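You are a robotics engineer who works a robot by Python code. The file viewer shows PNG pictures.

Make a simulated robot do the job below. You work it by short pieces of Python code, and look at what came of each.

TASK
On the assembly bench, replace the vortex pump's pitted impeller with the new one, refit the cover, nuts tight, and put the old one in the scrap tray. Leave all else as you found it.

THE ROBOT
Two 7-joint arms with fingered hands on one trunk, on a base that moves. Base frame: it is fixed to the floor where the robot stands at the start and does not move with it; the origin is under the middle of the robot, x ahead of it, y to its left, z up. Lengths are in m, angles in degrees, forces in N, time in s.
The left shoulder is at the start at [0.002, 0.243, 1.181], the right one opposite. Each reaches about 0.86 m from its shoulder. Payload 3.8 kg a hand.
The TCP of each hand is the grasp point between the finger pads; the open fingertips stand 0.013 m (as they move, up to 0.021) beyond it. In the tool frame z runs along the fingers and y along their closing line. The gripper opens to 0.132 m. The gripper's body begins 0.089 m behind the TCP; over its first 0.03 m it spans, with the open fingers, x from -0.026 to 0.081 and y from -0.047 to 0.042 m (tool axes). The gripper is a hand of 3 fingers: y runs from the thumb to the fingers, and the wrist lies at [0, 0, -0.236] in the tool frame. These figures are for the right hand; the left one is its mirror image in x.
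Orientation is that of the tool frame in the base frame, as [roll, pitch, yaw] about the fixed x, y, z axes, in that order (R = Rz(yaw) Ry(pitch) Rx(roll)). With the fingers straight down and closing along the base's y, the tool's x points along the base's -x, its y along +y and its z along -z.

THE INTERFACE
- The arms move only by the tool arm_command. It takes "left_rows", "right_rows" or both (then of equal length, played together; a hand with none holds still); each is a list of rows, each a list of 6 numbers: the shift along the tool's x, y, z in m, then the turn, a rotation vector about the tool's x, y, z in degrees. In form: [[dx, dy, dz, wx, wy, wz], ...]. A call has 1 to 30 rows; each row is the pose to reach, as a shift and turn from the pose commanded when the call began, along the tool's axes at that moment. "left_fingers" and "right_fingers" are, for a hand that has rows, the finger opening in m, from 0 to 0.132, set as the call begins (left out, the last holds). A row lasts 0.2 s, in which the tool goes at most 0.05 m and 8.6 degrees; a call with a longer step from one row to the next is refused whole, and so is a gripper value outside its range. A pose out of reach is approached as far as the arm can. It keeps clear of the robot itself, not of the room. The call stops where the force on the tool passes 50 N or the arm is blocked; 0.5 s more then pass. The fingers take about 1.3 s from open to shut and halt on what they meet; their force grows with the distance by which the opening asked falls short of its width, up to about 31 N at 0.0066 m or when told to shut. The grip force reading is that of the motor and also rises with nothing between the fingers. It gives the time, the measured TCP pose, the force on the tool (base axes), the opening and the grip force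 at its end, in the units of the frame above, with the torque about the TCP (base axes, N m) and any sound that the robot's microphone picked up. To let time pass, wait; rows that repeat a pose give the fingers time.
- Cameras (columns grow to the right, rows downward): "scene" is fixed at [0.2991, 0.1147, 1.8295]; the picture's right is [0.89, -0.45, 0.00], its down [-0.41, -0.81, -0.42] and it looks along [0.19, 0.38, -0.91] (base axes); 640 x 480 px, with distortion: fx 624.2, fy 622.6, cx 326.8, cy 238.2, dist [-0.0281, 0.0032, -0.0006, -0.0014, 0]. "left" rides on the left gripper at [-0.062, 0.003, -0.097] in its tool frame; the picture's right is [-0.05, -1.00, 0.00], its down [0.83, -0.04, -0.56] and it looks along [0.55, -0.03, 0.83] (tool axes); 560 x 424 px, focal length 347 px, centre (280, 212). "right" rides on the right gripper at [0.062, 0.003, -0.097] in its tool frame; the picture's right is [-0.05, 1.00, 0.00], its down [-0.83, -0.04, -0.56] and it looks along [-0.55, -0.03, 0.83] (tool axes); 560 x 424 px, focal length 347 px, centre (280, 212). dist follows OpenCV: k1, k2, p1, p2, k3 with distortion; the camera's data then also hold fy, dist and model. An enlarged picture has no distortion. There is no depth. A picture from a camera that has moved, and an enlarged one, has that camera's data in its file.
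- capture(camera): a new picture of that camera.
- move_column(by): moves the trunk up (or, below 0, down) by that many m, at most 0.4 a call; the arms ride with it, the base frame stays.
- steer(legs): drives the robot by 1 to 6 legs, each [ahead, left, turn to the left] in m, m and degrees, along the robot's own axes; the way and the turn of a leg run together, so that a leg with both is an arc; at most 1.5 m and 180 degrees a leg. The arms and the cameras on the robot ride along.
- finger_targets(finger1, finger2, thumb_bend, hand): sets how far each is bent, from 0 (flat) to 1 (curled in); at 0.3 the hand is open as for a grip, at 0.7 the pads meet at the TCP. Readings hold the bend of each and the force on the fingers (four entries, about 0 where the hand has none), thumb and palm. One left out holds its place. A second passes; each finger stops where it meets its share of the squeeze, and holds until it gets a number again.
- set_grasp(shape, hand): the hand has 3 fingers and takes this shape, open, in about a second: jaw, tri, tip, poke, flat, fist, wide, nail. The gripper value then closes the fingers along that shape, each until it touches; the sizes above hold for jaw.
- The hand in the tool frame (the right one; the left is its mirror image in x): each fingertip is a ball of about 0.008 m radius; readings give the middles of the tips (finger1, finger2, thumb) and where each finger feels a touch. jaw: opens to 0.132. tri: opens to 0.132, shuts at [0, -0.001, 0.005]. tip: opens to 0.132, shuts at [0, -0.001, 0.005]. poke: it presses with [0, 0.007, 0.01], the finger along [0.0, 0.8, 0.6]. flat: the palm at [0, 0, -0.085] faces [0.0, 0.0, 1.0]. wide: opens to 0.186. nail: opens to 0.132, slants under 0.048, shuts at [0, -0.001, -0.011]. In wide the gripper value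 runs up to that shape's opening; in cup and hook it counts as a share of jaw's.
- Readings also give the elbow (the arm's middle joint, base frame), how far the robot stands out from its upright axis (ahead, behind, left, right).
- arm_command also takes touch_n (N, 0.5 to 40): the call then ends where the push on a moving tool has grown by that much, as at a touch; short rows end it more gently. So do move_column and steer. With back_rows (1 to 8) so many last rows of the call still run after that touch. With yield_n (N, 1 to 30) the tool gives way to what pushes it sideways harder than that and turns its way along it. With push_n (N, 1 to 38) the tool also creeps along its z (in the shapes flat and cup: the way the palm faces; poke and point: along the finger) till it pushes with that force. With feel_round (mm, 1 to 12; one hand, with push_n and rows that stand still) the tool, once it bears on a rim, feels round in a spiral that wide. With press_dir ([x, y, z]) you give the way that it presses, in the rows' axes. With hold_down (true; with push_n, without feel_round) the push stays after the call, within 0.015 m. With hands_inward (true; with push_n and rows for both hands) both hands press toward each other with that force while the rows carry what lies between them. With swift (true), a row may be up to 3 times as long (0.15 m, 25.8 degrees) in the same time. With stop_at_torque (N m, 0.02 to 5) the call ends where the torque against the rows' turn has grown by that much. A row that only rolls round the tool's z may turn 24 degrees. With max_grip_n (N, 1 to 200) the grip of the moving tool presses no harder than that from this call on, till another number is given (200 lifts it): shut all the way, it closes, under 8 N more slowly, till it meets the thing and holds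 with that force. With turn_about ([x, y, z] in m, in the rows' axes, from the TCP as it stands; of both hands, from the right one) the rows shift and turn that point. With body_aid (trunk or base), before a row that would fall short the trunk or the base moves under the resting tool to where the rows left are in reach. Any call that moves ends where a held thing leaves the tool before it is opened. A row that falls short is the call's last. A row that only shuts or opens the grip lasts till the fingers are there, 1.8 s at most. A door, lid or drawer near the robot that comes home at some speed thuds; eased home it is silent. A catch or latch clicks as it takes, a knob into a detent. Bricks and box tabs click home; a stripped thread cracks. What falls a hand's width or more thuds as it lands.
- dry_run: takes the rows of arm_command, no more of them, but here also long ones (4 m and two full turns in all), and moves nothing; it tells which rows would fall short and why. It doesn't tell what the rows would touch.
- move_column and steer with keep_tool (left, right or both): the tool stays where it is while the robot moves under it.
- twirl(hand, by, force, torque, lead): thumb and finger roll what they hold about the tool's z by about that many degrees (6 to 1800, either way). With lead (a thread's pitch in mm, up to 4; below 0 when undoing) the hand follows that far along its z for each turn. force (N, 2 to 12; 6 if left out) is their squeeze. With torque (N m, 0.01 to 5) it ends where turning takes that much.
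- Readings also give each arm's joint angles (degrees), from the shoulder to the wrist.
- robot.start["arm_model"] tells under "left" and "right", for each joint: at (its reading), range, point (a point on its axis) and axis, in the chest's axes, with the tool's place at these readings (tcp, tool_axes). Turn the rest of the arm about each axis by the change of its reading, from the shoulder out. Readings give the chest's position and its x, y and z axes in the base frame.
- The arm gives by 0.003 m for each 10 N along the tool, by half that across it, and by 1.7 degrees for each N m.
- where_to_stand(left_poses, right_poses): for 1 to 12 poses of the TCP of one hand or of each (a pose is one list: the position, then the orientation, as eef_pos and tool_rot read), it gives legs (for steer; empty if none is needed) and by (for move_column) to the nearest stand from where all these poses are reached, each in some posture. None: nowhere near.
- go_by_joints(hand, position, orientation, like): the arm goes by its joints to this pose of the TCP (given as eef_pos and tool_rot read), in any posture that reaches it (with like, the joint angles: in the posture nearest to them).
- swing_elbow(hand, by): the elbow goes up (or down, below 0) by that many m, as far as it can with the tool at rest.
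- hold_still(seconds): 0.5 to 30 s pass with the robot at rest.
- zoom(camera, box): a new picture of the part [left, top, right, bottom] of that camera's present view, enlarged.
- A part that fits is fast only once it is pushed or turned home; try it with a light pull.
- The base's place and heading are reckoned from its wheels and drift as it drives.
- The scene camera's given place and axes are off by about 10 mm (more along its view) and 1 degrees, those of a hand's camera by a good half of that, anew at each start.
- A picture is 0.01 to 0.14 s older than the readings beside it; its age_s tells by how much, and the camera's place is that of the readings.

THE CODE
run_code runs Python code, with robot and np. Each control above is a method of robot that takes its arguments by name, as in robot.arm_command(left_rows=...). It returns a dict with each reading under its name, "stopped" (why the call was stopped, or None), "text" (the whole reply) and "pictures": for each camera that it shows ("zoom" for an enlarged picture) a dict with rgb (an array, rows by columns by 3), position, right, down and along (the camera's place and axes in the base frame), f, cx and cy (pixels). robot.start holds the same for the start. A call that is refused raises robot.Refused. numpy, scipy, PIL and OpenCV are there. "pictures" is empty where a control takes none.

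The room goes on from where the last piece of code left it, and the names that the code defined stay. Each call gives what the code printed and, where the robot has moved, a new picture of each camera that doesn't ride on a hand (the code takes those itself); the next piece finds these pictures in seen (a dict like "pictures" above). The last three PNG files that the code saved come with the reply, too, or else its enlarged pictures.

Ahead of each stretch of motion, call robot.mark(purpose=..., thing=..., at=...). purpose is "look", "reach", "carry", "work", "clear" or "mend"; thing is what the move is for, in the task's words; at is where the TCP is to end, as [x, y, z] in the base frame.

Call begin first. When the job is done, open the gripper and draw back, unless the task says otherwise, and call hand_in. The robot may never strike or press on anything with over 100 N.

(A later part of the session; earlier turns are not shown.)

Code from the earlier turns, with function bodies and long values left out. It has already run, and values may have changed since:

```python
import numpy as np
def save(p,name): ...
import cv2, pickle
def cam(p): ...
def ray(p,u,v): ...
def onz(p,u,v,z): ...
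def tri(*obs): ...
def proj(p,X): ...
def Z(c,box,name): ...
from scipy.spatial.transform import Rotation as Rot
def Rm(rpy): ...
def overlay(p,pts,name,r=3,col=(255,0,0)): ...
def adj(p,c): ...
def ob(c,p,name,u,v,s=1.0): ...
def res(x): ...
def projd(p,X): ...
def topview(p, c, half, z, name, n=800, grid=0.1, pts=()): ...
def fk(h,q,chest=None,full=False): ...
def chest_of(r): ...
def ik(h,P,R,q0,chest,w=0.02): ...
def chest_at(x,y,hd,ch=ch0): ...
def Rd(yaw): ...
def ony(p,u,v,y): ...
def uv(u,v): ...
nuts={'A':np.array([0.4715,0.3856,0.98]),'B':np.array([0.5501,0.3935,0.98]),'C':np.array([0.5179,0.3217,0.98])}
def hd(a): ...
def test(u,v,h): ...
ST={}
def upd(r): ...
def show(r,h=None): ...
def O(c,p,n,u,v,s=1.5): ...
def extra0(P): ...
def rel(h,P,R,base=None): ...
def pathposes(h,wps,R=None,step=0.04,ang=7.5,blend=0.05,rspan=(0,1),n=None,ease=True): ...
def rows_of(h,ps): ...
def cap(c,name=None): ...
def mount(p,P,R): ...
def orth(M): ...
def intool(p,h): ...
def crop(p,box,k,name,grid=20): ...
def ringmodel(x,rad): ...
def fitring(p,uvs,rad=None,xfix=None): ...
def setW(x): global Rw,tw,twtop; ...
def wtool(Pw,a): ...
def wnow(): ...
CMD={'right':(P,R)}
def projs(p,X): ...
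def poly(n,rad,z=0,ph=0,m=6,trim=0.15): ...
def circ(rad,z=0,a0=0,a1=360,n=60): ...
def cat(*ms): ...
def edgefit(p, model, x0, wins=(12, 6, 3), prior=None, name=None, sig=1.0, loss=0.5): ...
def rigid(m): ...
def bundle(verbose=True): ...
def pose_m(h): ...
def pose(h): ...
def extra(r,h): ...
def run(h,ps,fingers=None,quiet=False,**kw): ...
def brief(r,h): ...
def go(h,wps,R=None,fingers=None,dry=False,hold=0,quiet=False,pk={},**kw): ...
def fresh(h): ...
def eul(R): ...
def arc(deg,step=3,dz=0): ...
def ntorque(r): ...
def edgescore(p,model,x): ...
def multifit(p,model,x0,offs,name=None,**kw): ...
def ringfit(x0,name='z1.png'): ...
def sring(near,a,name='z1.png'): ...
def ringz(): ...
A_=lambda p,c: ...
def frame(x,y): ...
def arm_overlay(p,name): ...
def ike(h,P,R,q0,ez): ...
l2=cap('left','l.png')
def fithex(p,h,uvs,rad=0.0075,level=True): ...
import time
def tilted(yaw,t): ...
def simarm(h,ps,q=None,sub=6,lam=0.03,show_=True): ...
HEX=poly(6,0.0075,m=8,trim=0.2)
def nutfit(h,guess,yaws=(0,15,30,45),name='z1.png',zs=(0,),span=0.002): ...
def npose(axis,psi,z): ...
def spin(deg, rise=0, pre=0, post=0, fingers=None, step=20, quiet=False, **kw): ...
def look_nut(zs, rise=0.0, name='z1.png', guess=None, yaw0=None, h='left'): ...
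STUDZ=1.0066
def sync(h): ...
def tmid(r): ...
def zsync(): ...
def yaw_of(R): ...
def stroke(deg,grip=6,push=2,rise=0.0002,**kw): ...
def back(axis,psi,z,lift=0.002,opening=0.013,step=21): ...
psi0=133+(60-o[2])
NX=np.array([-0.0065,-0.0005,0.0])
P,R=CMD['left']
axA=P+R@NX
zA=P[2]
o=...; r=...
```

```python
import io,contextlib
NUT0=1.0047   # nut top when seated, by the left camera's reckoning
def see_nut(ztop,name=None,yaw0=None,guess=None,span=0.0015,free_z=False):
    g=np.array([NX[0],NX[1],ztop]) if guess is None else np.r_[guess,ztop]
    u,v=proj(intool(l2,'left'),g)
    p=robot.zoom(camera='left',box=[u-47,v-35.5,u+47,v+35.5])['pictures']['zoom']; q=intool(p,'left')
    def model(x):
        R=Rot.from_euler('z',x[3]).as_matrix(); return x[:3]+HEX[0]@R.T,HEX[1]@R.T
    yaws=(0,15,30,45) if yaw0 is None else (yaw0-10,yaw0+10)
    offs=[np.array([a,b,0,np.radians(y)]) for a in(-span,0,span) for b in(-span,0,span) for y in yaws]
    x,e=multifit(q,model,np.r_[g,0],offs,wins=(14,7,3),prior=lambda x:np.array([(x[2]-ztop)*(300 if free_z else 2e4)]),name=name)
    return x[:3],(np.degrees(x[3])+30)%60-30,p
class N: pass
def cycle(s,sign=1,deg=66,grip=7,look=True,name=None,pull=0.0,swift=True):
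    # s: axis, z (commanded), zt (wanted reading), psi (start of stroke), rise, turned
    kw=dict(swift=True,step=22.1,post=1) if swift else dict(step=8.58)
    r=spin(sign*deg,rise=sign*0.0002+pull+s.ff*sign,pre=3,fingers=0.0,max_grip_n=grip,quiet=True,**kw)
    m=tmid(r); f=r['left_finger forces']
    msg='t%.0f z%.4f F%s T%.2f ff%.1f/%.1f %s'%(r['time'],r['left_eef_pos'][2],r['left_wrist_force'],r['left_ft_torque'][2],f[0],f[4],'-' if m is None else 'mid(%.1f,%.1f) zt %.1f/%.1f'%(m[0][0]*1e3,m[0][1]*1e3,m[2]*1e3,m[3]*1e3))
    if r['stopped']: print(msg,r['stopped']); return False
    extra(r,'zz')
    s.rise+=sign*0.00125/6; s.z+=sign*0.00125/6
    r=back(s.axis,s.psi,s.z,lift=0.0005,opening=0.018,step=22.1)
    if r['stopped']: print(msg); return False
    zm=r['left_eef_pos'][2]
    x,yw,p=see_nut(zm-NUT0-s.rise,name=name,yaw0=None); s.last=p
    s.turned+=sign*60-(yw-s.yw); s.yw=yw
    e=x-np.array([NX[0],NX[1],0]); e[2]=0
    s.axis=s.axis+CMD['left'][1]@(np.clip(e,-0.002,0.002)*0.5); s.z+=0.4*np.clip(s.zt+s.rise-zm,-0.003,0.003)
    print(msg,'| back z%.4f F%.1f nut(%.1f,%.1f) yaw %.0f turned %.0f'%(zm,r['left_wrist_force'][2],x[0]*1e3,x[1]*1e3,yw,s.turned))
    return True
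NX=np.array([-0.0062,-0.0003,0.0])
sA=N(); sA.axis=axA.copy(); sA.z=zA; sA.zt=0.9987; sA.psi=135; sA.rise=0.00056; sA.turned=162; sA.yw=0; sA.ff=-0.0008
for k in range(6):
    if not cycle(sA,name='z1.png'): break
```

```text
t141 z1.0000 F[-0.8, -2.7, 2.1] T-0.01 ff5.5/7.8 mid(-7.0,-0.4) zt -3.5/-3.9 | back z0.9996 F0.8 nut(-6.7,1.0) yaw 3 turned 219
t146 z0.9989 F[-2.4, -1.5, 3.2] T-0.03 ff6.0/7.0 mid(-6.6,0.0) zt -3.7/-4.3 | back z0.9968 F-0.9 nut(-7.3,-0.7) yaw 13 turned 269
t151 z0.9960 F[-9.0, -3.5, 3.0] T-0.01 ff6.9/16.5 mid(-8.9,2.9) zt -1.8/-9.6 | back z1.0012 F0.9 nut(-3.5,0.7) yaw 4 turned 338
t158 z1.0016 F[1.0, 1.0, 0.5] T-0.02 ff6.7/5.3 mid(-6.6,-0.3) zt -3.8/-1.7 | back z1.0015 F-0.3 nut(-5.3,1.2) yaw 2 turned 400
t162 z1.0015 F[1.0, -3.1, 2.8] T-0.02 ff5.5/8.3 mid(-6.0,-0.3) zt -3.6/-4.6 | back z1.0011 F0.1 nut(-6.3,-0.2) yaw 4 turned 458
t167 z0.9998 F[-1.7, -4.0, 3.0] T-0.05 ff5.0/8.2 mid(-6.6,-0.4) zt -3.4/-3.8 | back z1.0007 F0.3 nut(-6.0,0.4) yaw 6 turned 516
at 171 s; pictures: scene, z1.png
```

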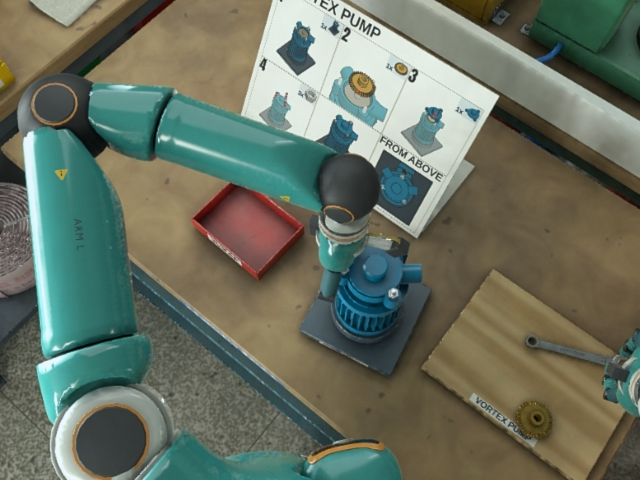

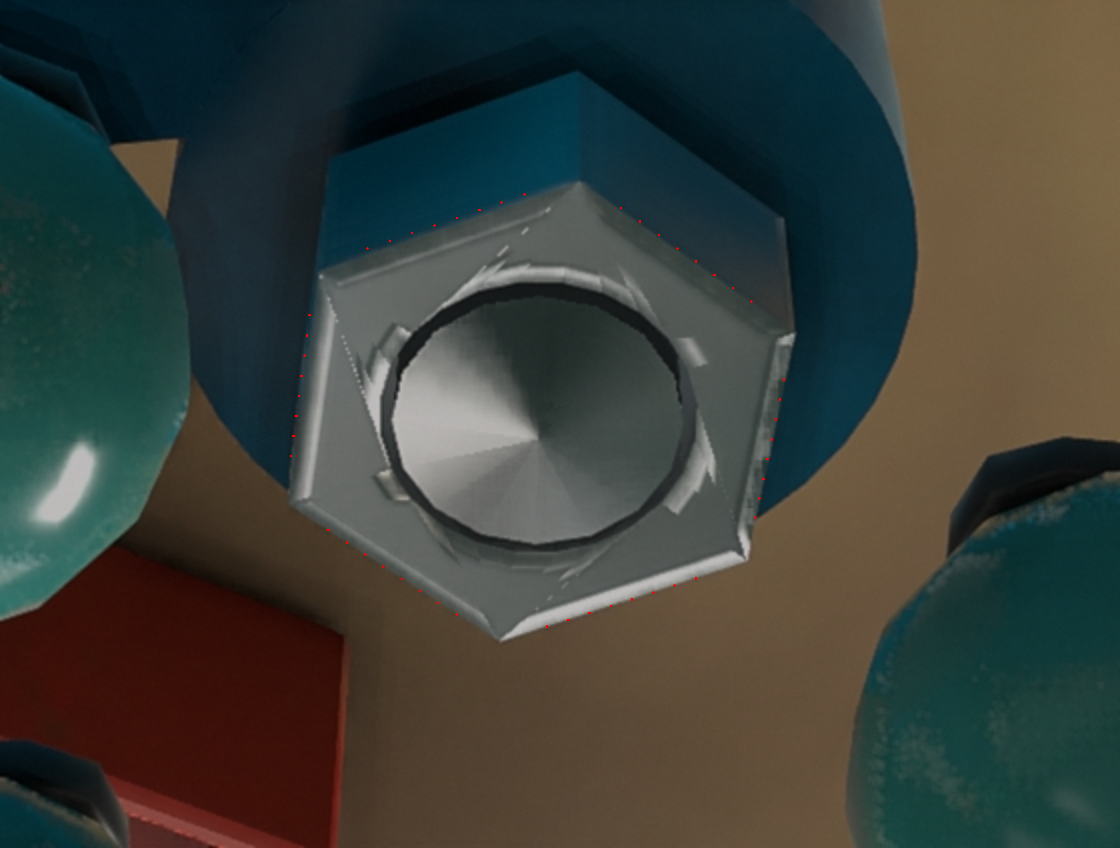

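```python
print(ST['chest position'],ST['chest axes'],ST['trunk travel left (down, up)'],ST['right_eef_pos'],ST['right_tool_rot'],ST['right_elbow'],ST['left_joint angles'],ST['robot x, y, heading'])
sA.zt=0.9990
for k in range(6):
    if not cycle(sA,name='z1.png'): break
    print('    ',ST['chest position'],ST['chest axes'][0][2],ST['right_eef_pos'])
```

```text
[0.2076, 0.0254, 1.184] [[0.9113, 0.3953, -0.1154], [-0.398, 0.9174, 0.0], [0.1058, 0.0459, 0.9933]] [-0.482, 0.0] [0.7631, 0.0858, 0.957] [-152.9, -4.2, -48.4] [0.6289, -0.2106, 1.3438] [97.1, 77.6, -83.3, 125.3, -78.0, 80.5, -91.6] [0.2227, 0.0298, 23.2]
t173 z1.0012 F[0.1, -3.0, 1.9] T-0.03 ff5.0/8.9 mid(-6.5,-1.2) zt -4.1/-4.2 | back z1.0000 F-0.2 nut(-5.0,-1.4) yaw 4 turned 578
     [0.2071, 0.0257, 1.1843] -0.1176 [0.7631, 0.086, 0.9568]
t178 z1.0010 F[-2.6, -2.6, 1.2] T-0.02 ff5.1/7.0 mid(-6.0,-1.3) zt -3.7/-3.5 | back z1.0014 F0.2 nut(-5.7,-1.0) yaw 3 turned 639
     [0.2075, 0.0265, 1.1826] -0.1271 [0.7632, 0.0858, 0.9569]
t182 z1.0012 F[-2.4, -4.7, 3.0] T-0.06 ff4.6/9.2 mid(-5.5,-1.4) zt -4.4/-2.6 | back z1.0012 F-1.1 nut(-7.5,0.3) yaw 7 turned 695
     [0.2067, 0.0267, 1.1834] -0.1181 [0.7623, 0.0849, 0.9572]
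t187 z1.0009 F[-1.8, -3.3, 2.7] T-0.06 ff4.6/8.9 mid(-7.2,-0.5) zt -4.2/-3.1 | back z1.0014 F0.5 nut(-6.4,-0.0) yaw 10 turned 752
     [0.206, 0.0257, 1.1847] -0.1159 [0.7635, 0.0854, 0.9582]
t192 z1.0025 F[-3.4, -3.1, 3.2] T-0.04 ff5.3/8.9 mid(-5.8,-0.6) zt -3.9/-3.0 | back z1.0018 F0.1 nut(-5.6,0.0) yaw 8 turned 814
     [0.2087, 0.0275, 1.1829] -0.1256 [0.7626, 0.0856, 0.9582]
t197 z1.0018 F[-2.0, -2.0, 3.3] T-0.04 ff5.4/7.5 mid(-6.2,-1.0) zt -2.4/-3.0 | back z1.0018 F0.2 nut(-5.9,-0.1) yaw 8 turned 874
     [0.2089, 0.0269, 1.1825] -0.1299 [0.762, 0.0849, 0.9568]
at 199 s; pictures: scene, z1.png
```

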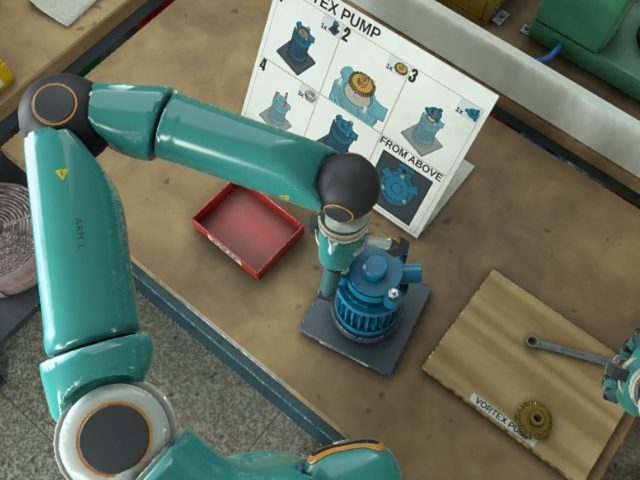

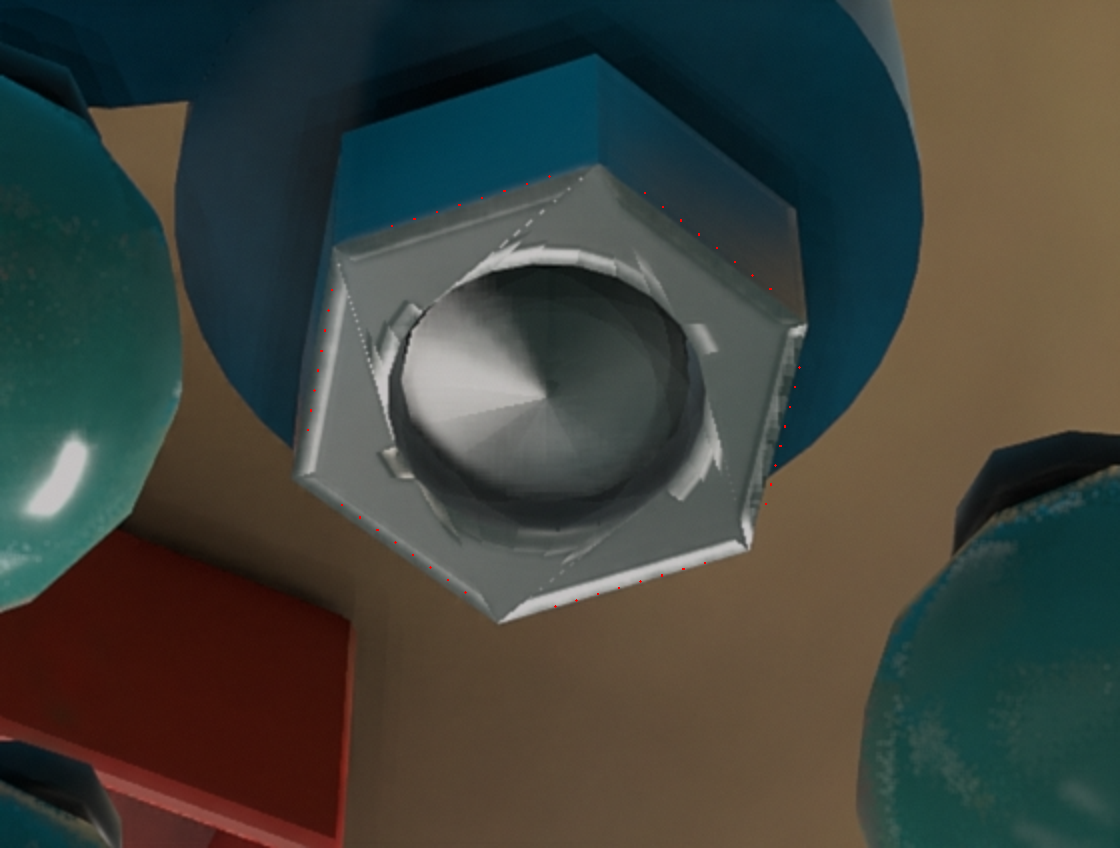

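```python
for k in range(6):
    if not cycle(sA,name='z1.png',deg=68): break
s=Z('scene',[315,235,395,305],'z2.png')
```

```text
t202 z1.0027 F[-2.4, -4.2, 3.0] T-0.02 ff4.7/8.4 mid(-5.7,-0.7) zt -2.7/-3.7 | back z1.0008 F-0.4 nut(-6.9,0.1) yaw 7 turned 935
t208 z1.0024 F[-2.0, -5.9, 1.1] T-0.04 ff4.0/8.4 mid(-5.8,-0.1) zt -3.5/-2.6 | back z1.0033 F0.2 nut(-6.3,-1.5) yaw 7 turned 995
t214 z1.0038 F[-3.1, -2.9, 3.0] T-0.04 ff5.7/8.1 mid(-6.4,-2.0) zt -3.9/-4.4 | back z1.0034 F0.2 nut(-6.2,-0.1) yaw 6 turned 1056
t220 z1.0033 F[-0.8, -4.2, 3.0] T-0.03 ff4.8/8.1 mid(-5.9,-0.6) zt -4.5/-2.7 | back z1.0026 F-0.1 nut(-7.4,-0.9) yaw 2 turned 1120
t226 z1.0024 F[-2.3, -4.9, 2.0] T-0.04 ff5.0/8.8 mid(-6.2,-1.1) zt -3.8/-3.7 | back z1.0045 F-0.5 nut(-6.1,-0.8) yaw 5 turned 1177
t232 z1.0032 F[-2.2, -4.3, 3.5] T-0.05 ff4.5/8.7 mid(-6.9,-1.1) zt -3.8/-3.9 | back z1.0028 F-0.8 nut(-6.3,1.0) yaw 4 turned 1238
at 235 s; pictures: scene, z1.png, z2.png
```

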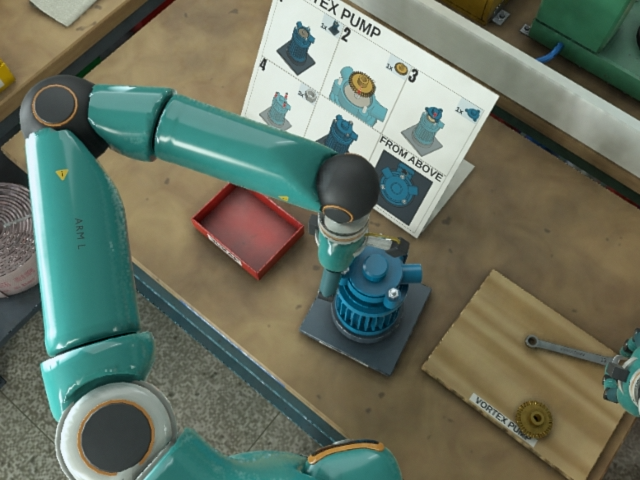

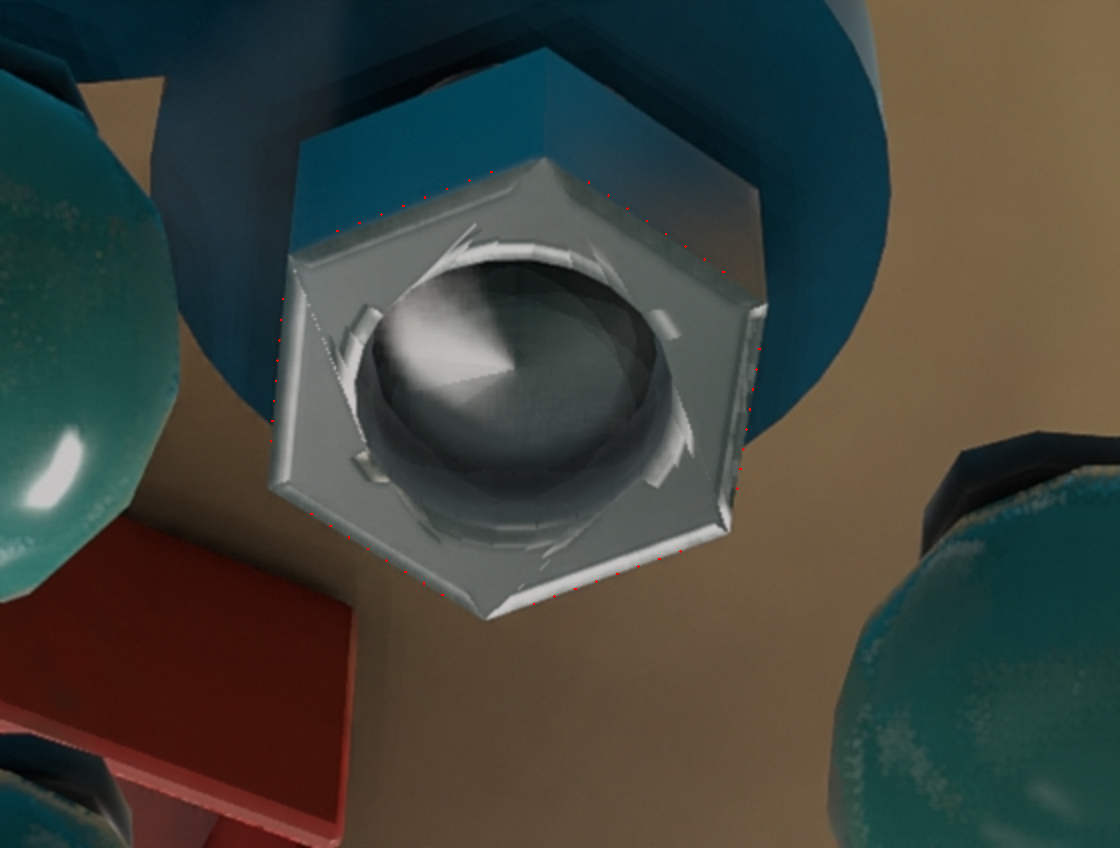

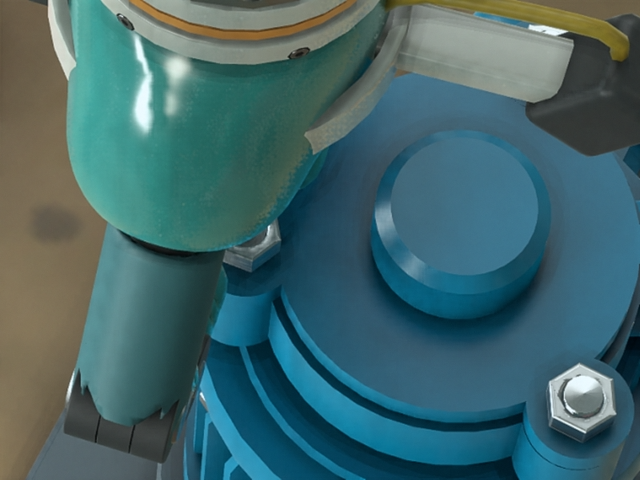

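```python
for k in range(6):
    if not cycle(sA,name='z1.png',deg=68): break
```

```text
t238 z1.0037 F[-0.9, -3.2, 1.7] T-0.06 ff4.3/7.6 mid(-6.7,-0.6) zt -3.9/-2.9 | back z1.0041 F-0.1 nut(-6.7,0.0) yaw 2 turned 1300
t243 z1.0032 F[-1.9, -4.3, 5.0] T-0.04 ff5.5/10.0 mid(-5.8,-0.3) zt -3.5/-3.4 | back z1.0043 F0.1 nut(-6.4,-0.8) yaw 4 turned 1358
t248 z1.0040 F[-2.1, -2.6, 2.8] T-0.05 ff5.7/7.6 mid(-6.1,-1.7) zt -3.8/-3.0 | back z1.0037 F-0.4 nut(-4.6,-0.3) yaw 2 turned 1420
t254 z1.0035 F[-2.0, -2.8, 2.1] T-0.03 ff4.9/6.9 mid(-5.9,-0.9) zt -3.8/-3.8 | back z1.0027 F-1.5 nut(-5.3,-0.5) yaw 4 turned 1478
t259 z1.0032 F[-2.6, -4.1, 2.4] T-0.04 ff4.8/8.9 mid(-6.6,-1.8) zt -4.8/-3.5 | back z1.0047 F0.1 nut(-5.1,-0.1) yaw 4 turned 1538
t264 z1.0047 F[-1.7, -3.4, 4.4] T-0.02 ff6.1/8.1 mid(-6.3,-1.5) zt -3.9/-2.5 | back z1.0039 F-0.1 nut(-6.9,0.4) yaw 1 turned 1601
at 268 s; pictures: scene, z1.png
```

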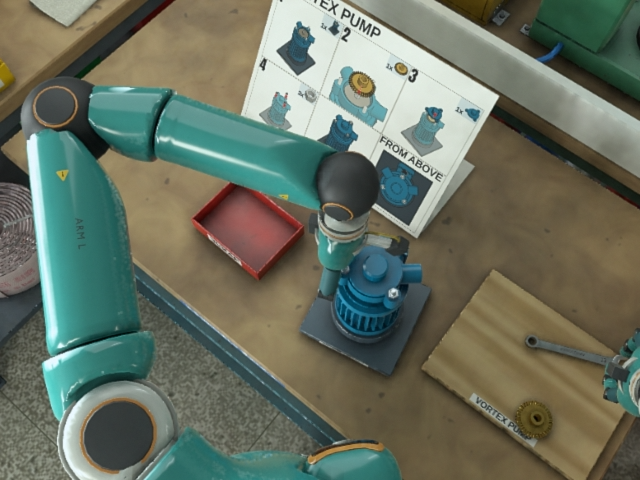

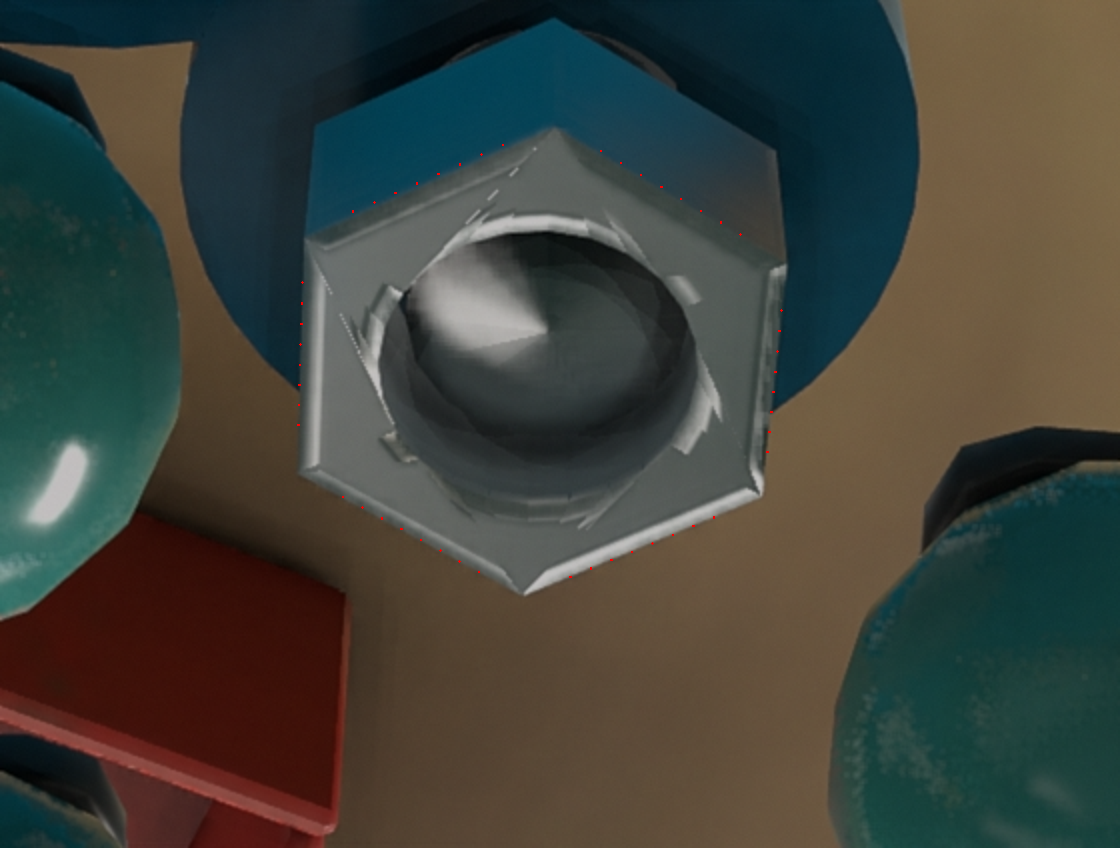

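```python
sA.z-=0.001
r=run('left',[npose(sA.axis,135,sA.z)]*4,fingers=0.0,max_grip_n=6); print(r['left_fingertips'],r.get('left_touch'))
l7=Z('left',[215,140,345,240],'z1.png')
r=spin(20,rise=0.003,step=7,post=2)
l8=Z('left',[215,140,345,240],'z2.png')
```

```text
stopped: None | t 269.0
 pos [0.4596, 0.3798, 1.0034] rot [-179.1, -0.5, 135.1] F [0.1, 0.2, 1.1] T [0.02, 0.0, 0.02] w 0.0046 gf 6.0 ff [4.9, 0.1, 0.1, 0.0, 5.1, 0.0] q [95.3, 78.5, -78.3, 126.1, -77.8, 83.2, -91.0]
  > left_mean force [0.14, -0.39, 0.04]
[[-0.0114, 0.0116, -0.0097], [0.0125, 0.0058, -0.0118], [0.0, -0.012, -0.0111]] [[-0.0079, 0.0062, -0.005], None, [-0.0053, -0.0059, -0.004]]
stopped: None | t 270.2
 pos [0.4587, 0.3803, 1.0075] rot [-179.1, -0.6, 155.2] F [-0.8, -1.0, 0.9] T [0.01, 0.03, -0.03] w 0.004 gf 6.1 ff [4.5, 0.1, 0.0, 0.0, 5.5, 0.0] q [96.1, 78.5, -79.5, 126.0, -77.2, 82.6, -71.1]
  > left_mean force [-0.49, -0.35, 0.8]
[[-0.0114, 0.0116, -0.0097], [0.0118, 0.0058, -0.0126], [0.0, -0.012, -0.0111]] [[-0.0084, 0.0055, -0.0034], None, [-0.0042, -0.0067, -0.0033]]
at 270 s; pictures: scene, z1.png, z2.png
```

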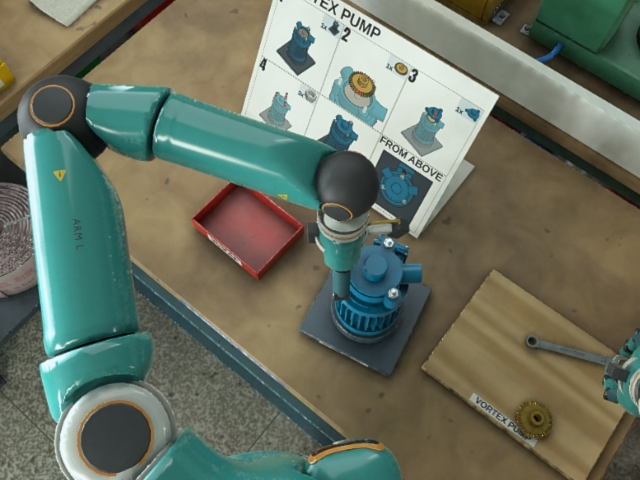

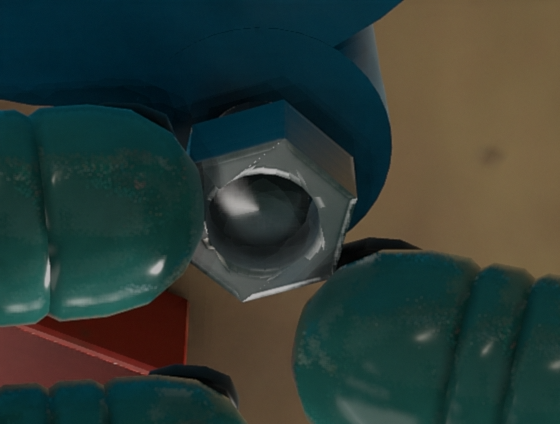

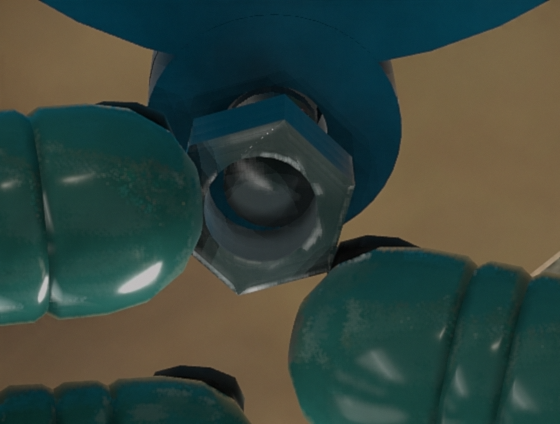

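```python
PARK={'A':np.array([0.585,0.195]),'B':np.array([0.657,0.229]),'C':np.array([0.621,0.212])}
sync('left'); P,R=CMD['left']
Pp,Rp=npose(PARK['A'],200,0.822)
ps=pathposes('left',[P+[0,0,0.04],[0.56,0.235,1.05],Pp+[0,0,0.06],Pp],Rp,rspan=(0.1,0.8),step=0.035)
simarm('left',ps[1::2]); print(len(ps),robot.dry_run(left_rows=rows_of('left',ps))['text'])
```

```text
[101.  76. -77. 124. -72.  86. -69.] elbow [0.242 0.557 1.292] err 0.0
[104.  65. -78. 119. -72.  86. -53.] elbow [0.302 0.531 1.297] err 0.0
[107.  54. -80. 112. -72.  85. -39.] elbow [0.355 0.493 1.3  ] err 0.0
[106.  45. -83. 107. -77.  81. -26.] elbow [0.391 0.464 1.282] err 0.0
[102.  40. -88. 106. -83.  76. -14.] elbow [0.411 0.45  1.251] err 0.0
[ 97.  34. -92. 102. -89.  71.  -6.] elbow [0.426 0.434 1.215] err 0.0
[ 93.  31. -95.  98. -94.  67.  -6.] elbow [0.432 0.426 1.182] err 0.0
15 every row is in reach
left fingertips at the last pose, as now bent (base frame): [[0.587, 0.209, 0.831], [0.566, 0.195, 0.834], [0.584, 0.182, 0.832]]
at 270 s; pictures: scene
```

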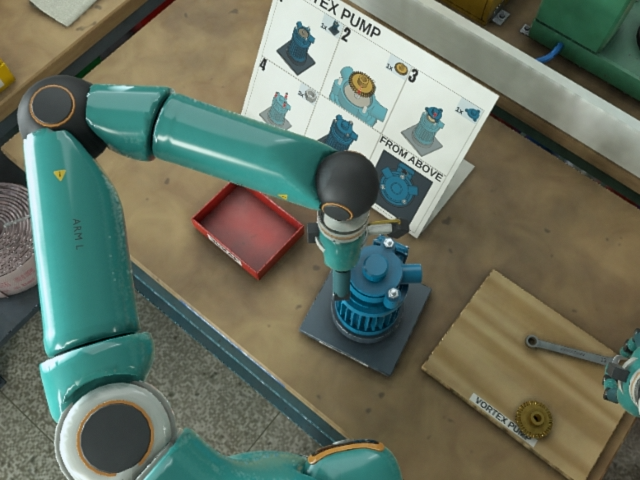

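```python
robot.mark(purpose='carry',thing='nut',at=[float(Pp[0]),float(Pp[1]),0.81])
r=run('left',ps); print(r.get('left_touch'),r['left_elbow'])
l8=Z('left',[215,140,345,240],'z1.png')
if r['stopped'] is None:
    P,R=CMD['left']; dz=r['left_eef_pos'][2]-0.803
    r=go('left',[P+[0,0,-dz]],R,touch_n=2.5,pk=dict(step=0.003,ease=False)); print(r.get('left_touch'),r['left_fingertips'])
l8=Z('left',[195,125,365,255],'z2.png')
```

```text
stopped: None | t 273.5
 pos [0.5785, 0.1929, 0.819] rot [179.7, 0.0, -160.3] F [0.3, 0.8, -1.0] T [0.02, -0.02, -0.01] w 0.0037 gf 6.1 ff [4.6, 0.1, 0.0, 0.0, 4.5, 0.0] q [91.6, 30.1, -95.2, 97.4, -95.2, 67.6, -6.8]
[[-0.0075, 0.0065, -0.0034], None, [-0.0046, -0.0061, -0.0024]] [0.4308, 0.4238, 1.1754]
stopped: stopped in row 5 (left hand): the force on the tool changed by as much as was asked; the commanded pose now lies on the row's line, as far along as the tool got | t 275.1
 pos [0.5813, 0.1945, 0.811] rot [179.7, 0.0, -160.3] F [0.2, -0.9, -0.1] T [0.01, 0.02, -0.01] w 0.0042 gf 6.0 ff [4.9, 0.0, 0.0, 0.1, 4.3, 0.1] q [90.8, 29.6, -95.6, 96.5, -95.9, 67.0, -7.0]
[[-0.0079, 0.0058, -0.0048], None, [-0.0049, -0.0059, -0.0035]] [[-0.0114, 0.0116, -0.0097], [0.0118, 0.0058, -0.0126], [0.0, -0.012, -0.0111]]
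at 275 s; pictures: scene, z1.png, z2.png
```

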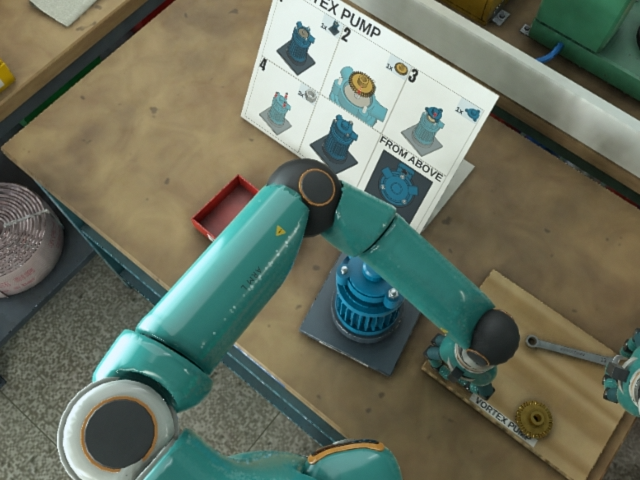

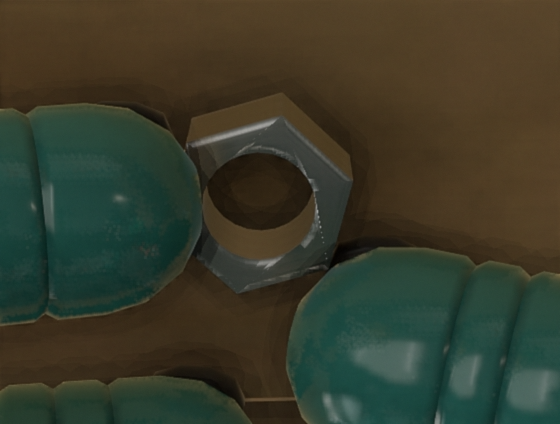

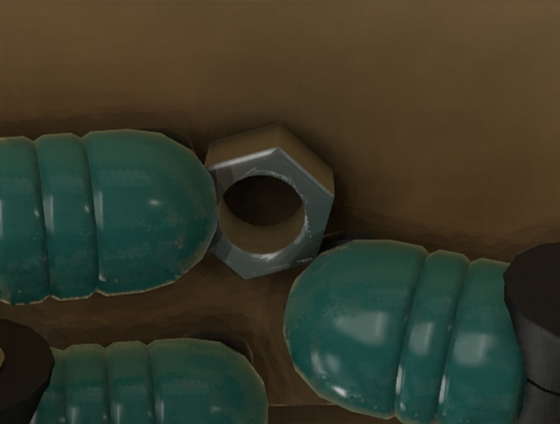

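```python
def fasthex(q,g,span=0.003,yaws=np.arange(-30,30,4),name=None,mask=None):
    img=cv2.GaussianBlur(q['rgb'].astype('f4'),(0,0),2.0); gx=cv2.Sobel(img,-1,1,0); gy=cv2.Sobel(img,-1,0,1)
    best=(-1,None); d=np.arange(-span,span+1e-6,0.0003); DX,DY=[a.ravel() for a in np.meshgrid(d,d)]; Dl=np.stack([DX,DY,0*DX],1)
    for y in yaws:
        R=Rot.from_euler('z',y,degrees=True).as_matrix(); X=g+HEX[0]@R.T; U0=projs(q,X); D=projs(q,X+1e-4*HEX[1]@R.T)-U0; D/=np.linalg.norm(D,axis=1)[:,None]
        U=projs(q,X[None]+Dl[:,None]); iu=np.clip(U[...,0].round().astype(int),0,img.shape[1]-1); iv=np.clip(U[...,1].round().astype(int),0,img.shape[0]-1)
        s=np.sqrt(np.linalg.norm(-gx[iv,iu]*D[None,:,1,None]+gy[iv,iu]*D[None,:,0,None],axis=2)).mean(1); k=s.argmax()
        if s[k]>best[0]: best=(s[k],np.r_[g+Dl[k],np.radians(y)])
    def model(x):
        R=Rot.from_euler('z',x[3]).as_matrix(); return x[:3]+HEX[0]@R.T,HEX[1]@R.T
    x,e=edgefit(q,model,best[1],wins=(4,),prior=lambda x:np.array([(x[2]-g[2])*2e4]),name=name)
    return x[:3],(np.degrees(x[3])+30)%60-30
def see_nut(ztop,name=None,yaw0=None,guess=None,span=0.003):
    g=np.array([NX[0],NX[1],ztop]) if guess is None else np.r_[guess,ztop]
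    u,v=proj(intool(l2,'left'),g)
    p=robot.zoom(camera='left',box=[u-47,v-35.5,u+47,v+35.5])['pictures']['zoom']
    x,yw=fasthex(intool(p,'left'),g,span,name=name); return x,yw,p
P,R=CMD['left']; robot.mark(purpose='clear',thing='nut',at=list(map(float,P+[0,0,0.03])))
r=run('left',[(P,R)]*2+[(P+[0,0,0.004],R),(P+[0,0,0.015],R),(P+[0,0,0.03],R)],fingers=0.021)
x,yw,p=see_nut(r['left_eef_pos'][2]-0.8145,name='z2.png'); pm,Rm_=pose_m('left')
PARKED={'A':(pm+Rm_@x,yaw_of(Rm_)-yw)}; print(x,yw,PARKED)
sync('left'); Pc,Rc=npose(nuts['C'],255,1.022)
robot.mark(purpose='reach',thing='nut',at=list(map(float,npose(nuts['C'],255,0.999)[0])))
P,R=CMD['left']
r=go('left',[P+[-0.01,0.01,0.19],Pc+[0,0,0.025],Pc],Rc,pk=dict(rspan=(0.1,0.85),step=0.04,blend=0.06))
t0=time.time(); x,yw,p=see_nut(r['left_eef_pos'][2]-NUT0,name='z1.png',span=0.005); print(x,yw,time.time()-t0)
```

```text
stopped: None | t 277.6
 pos [0.5808, 0.193, 0.8435] rot [179.7, 0.0, -160.3] F [0.1, 0.3, 0.3] T [-0.06, 0.02, 0.02] w 0.0197 gf 0.0 ff [0.0, 0.0, 0.1, 0.0, 0.0, 0.0] q [93.4, 31.5, -93.6, 99.0, -93.4, 69.3, -6.7]
[-0.007  -0.0005  0.029 ] 11.818479481916768 {'A': (array([0.5876, 0.195 , 0.8145]), np.float64(-172.11847948191678))}
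stopped: None | t 280.5
 pos [0.5062, 0.3064, 1.0224] rot [-179.8, -0.1, -104.9] F [0.4, -0.2, -0.6] T [0.0, 0.03, -0.03] w 0.0197 gf 0.0 ff [0.0, 0.0, 0.1, 0.0, 0.1, 0.0] q [106.6, 64.1, -85.1, 120.7, -74.6, 79.9, 38.5]
[-0.0055 -0.0025  0.0182] 10.134629410078936 1.044811487197876
at 280 s; pictures: scene, z2.png, z1.png
```

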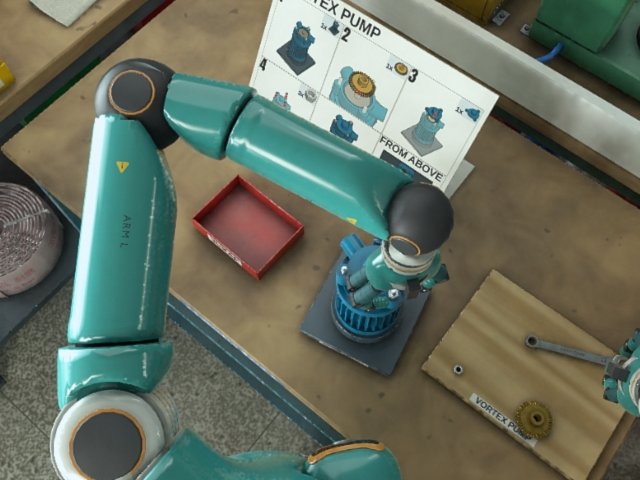

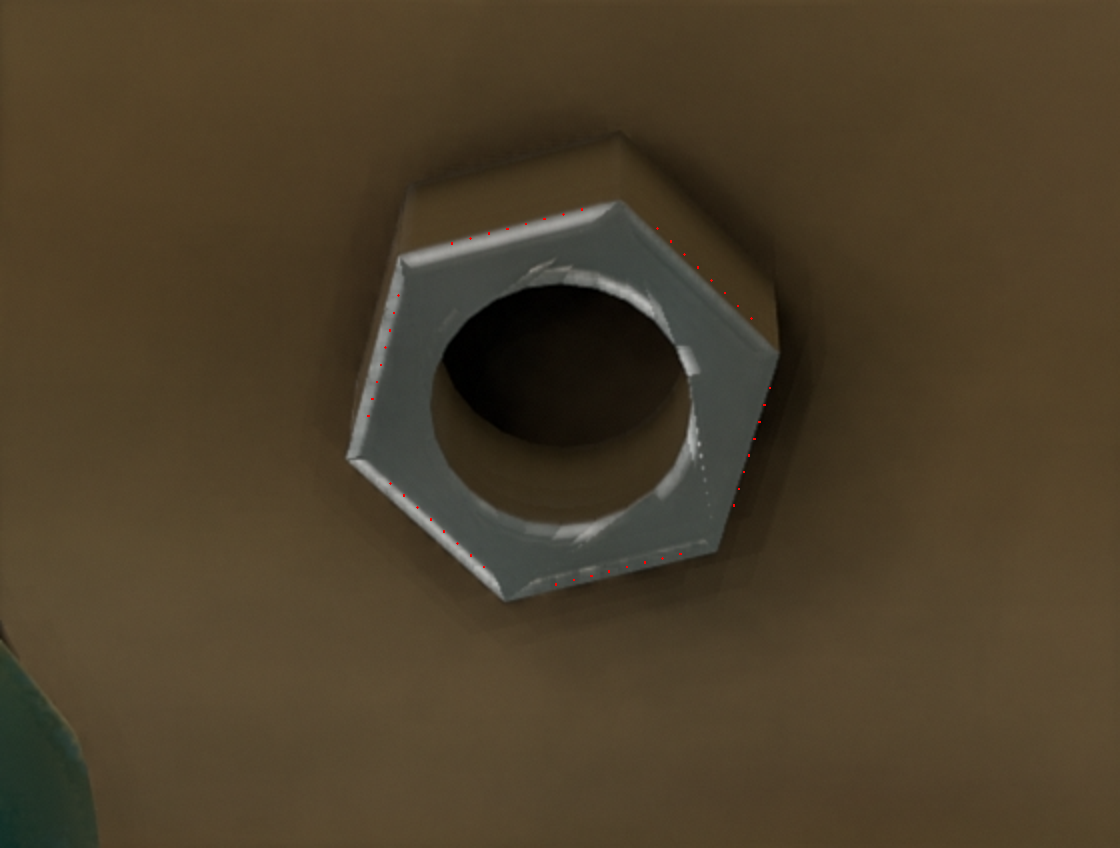

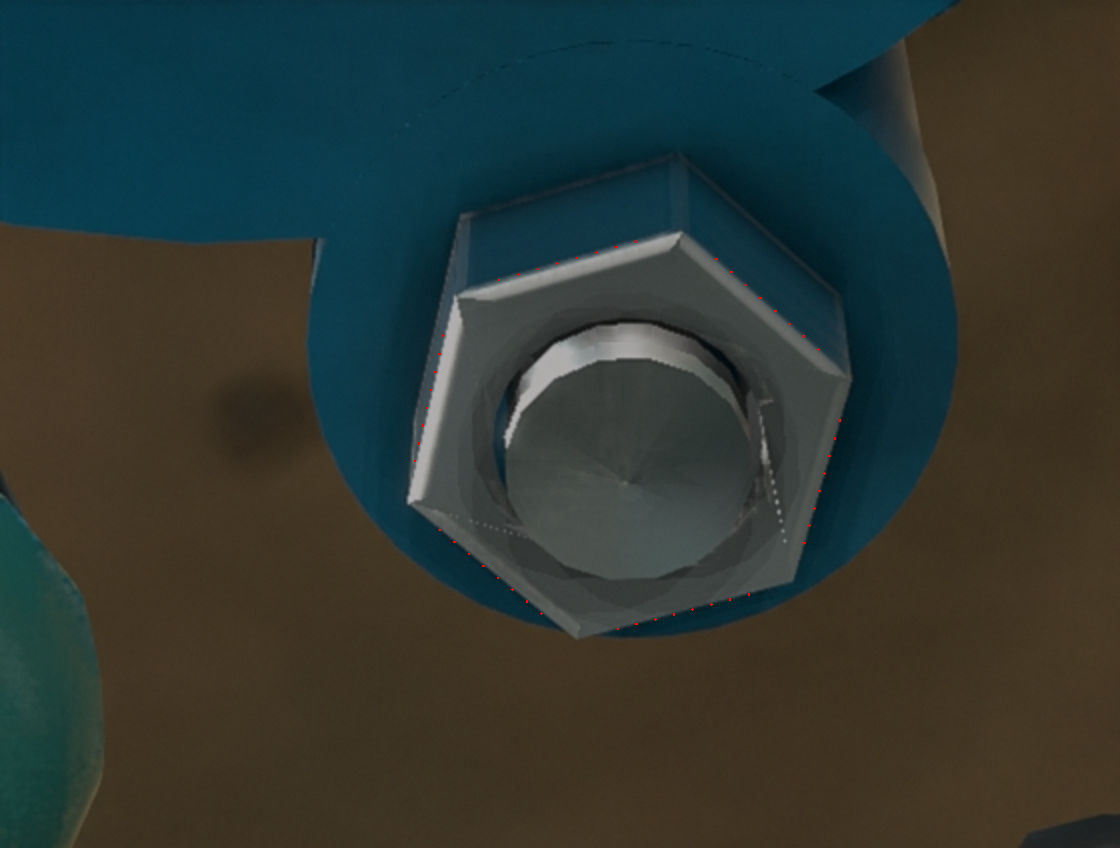

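```python
def start_nut(x,psi,turned,yw,zt=0.9993):
    sync('left'); P,R=CMD['left']; s=N(); s.axis=P+R@x; s.psi=psi; s.rise=turned/360*0.00125; s.turned=turned; s.yw=yw; s.ff=-0.0003; s.zt=zt; s.z=zt+s.rise
    Pn,Rn=npose(s.axis,psi,s.z)
    r=go('left',[Pn+[0,0,0.012],Pn],Rn,fingers=0.018,pk=dict(step=0.006,blend=0.005))
    zm=r['left_eef_pos'][2]; x,yw,p=see_nut(zm-NUT0-s.rise); print(x,yw); e=x-NX; e[2]=0
    s.axis=s.axis+Rn@(e*0.7); s.z+=0.5*(s.zt+s.rise-zm); s.yw=yw
    return s
def cycle(s,sign=1,deg=68,grip=7,name=None):
    # the grip rows carry the small correction from the last picture
    P0,R0=npose(s.axis,s.psi,s.z); ps=[(P0,R0)]*2
    n=int(np.ceil(deg/23))
    ps+=[npose(s.axis,s.psi+sign*deg*k/n,s.z+(sign*0.0002+s.ff*sign)*k/n) for k in range(1,n+1)]; ps.append(ps[-1])
    ps=[ps[0]]+ps
    r=run('left',ps,fingers=0.0,max_grip_n=grip,swift=True,quiet=True)
    m=tmid(r); f=r['left_finger forces']
    msg='t%.0f z%.4f F%s T%.2f ff%.1f/%.1f %s'%(r['time'],r['left_eef_pos'][2],r['left_wrist_force'],r['left_ft_torque'][2],f[0],f[4],'-' if m is None else 'mid(%.1f,%.1f) zt %.1f/%.1f'%(m[0][0]*1e3,m[0][1]*1e3,m[2]*1e3,m[3]*1e3))
    if r['stopped']: print(msg,r['stopped']); return False
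    extra(r,'zz')
    s.rise+=sign*0.00125/6; s.z+=sign*0.00125/6
    if getattr(s,'keep',False): print(msg); s.turned+=sign*60; return True
    r=back(s.axis,s.psi,s.z,lift=0.0005,opening=0.018,step=23)
    if r['stopped']: print(msg); return False
    zm=r['left_eef_pos'][2]
    x,yw,p=see_nut(zm-NUT0-s.rise,name=name); s.last=p
    s.turned+=sign*60-(yw-s.yw); s.yw=yw
    e=x-NX; e[2]=0
    s.axis=s.axis+CMD['left'][1]@(np.clip(e,-0.002,0.002)*0.5); s.z+=0.4*np.clip(s.zt+s.rise-zm,-0.003,0.003)
    print(msg,'| back z%.4f F%.1f nut(%.1f,%.1f) yaw %.0f turned %.0f'%(zm,r['left_wrist_force'][2],x[0]*1e3,x[1]*1e3,yw,s.turned))
    return m is not None and abs(yw)<22
sC=start_nut(x,254,30,yw)
robot.mark(purpose='work',thing='nut',at=list(map(float,npose(sC.axis,254,1.004)[0])))
for k in range(6):
    if not cycle(sC,name='z1.png'): break
```

```text
stopped: None | t 282.0
 pos [0.5105, 0.3061, 0.996] rot [179.7, 0.1, -106.0] F [0.3, -0.3, 0.2] T [-0.03, -0.05, -0.02] w 0.0178 gf 0.1 ff [0.0, 0.0, 0.1, 0.0, 0.0, 0.0] q [104.0, 62.3, -86.6, 120.2, -77.8, 78.3, 38.1]
[-0.0047  0.0014 -0.0079] 8.971286982723548
t284 z0.9985 F[-0.2, 1.5, 1.4] T-0.04 ff5.6/6.0 mid(-6.2,-0.7) zt -3.3/-3.7 | back z0.9993 F-0.2 nut(-4.5,-0.3) yaw 20 turned 79
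t289 z0.9998 F[3.5, -0.7, 1.9] T-0.04 ff4.7/7.0 mid(-5.9,-1.5) zt -4.3/-3.7 | back z0.9999 F0.2 nut(-7.2,-0.0) yaw 7 turned 152
t293 z0.9993 F[4.6, -0.6, -0.6] T0.00 ff4.3/7.7 mid(-6.9,-0.7) zt -3.1/-2.8 | back z0.9994 F0.1 nut(-5.7,-0.8) yaw 23 turned 196
at 296 s; pictures: scene, z1.png
```

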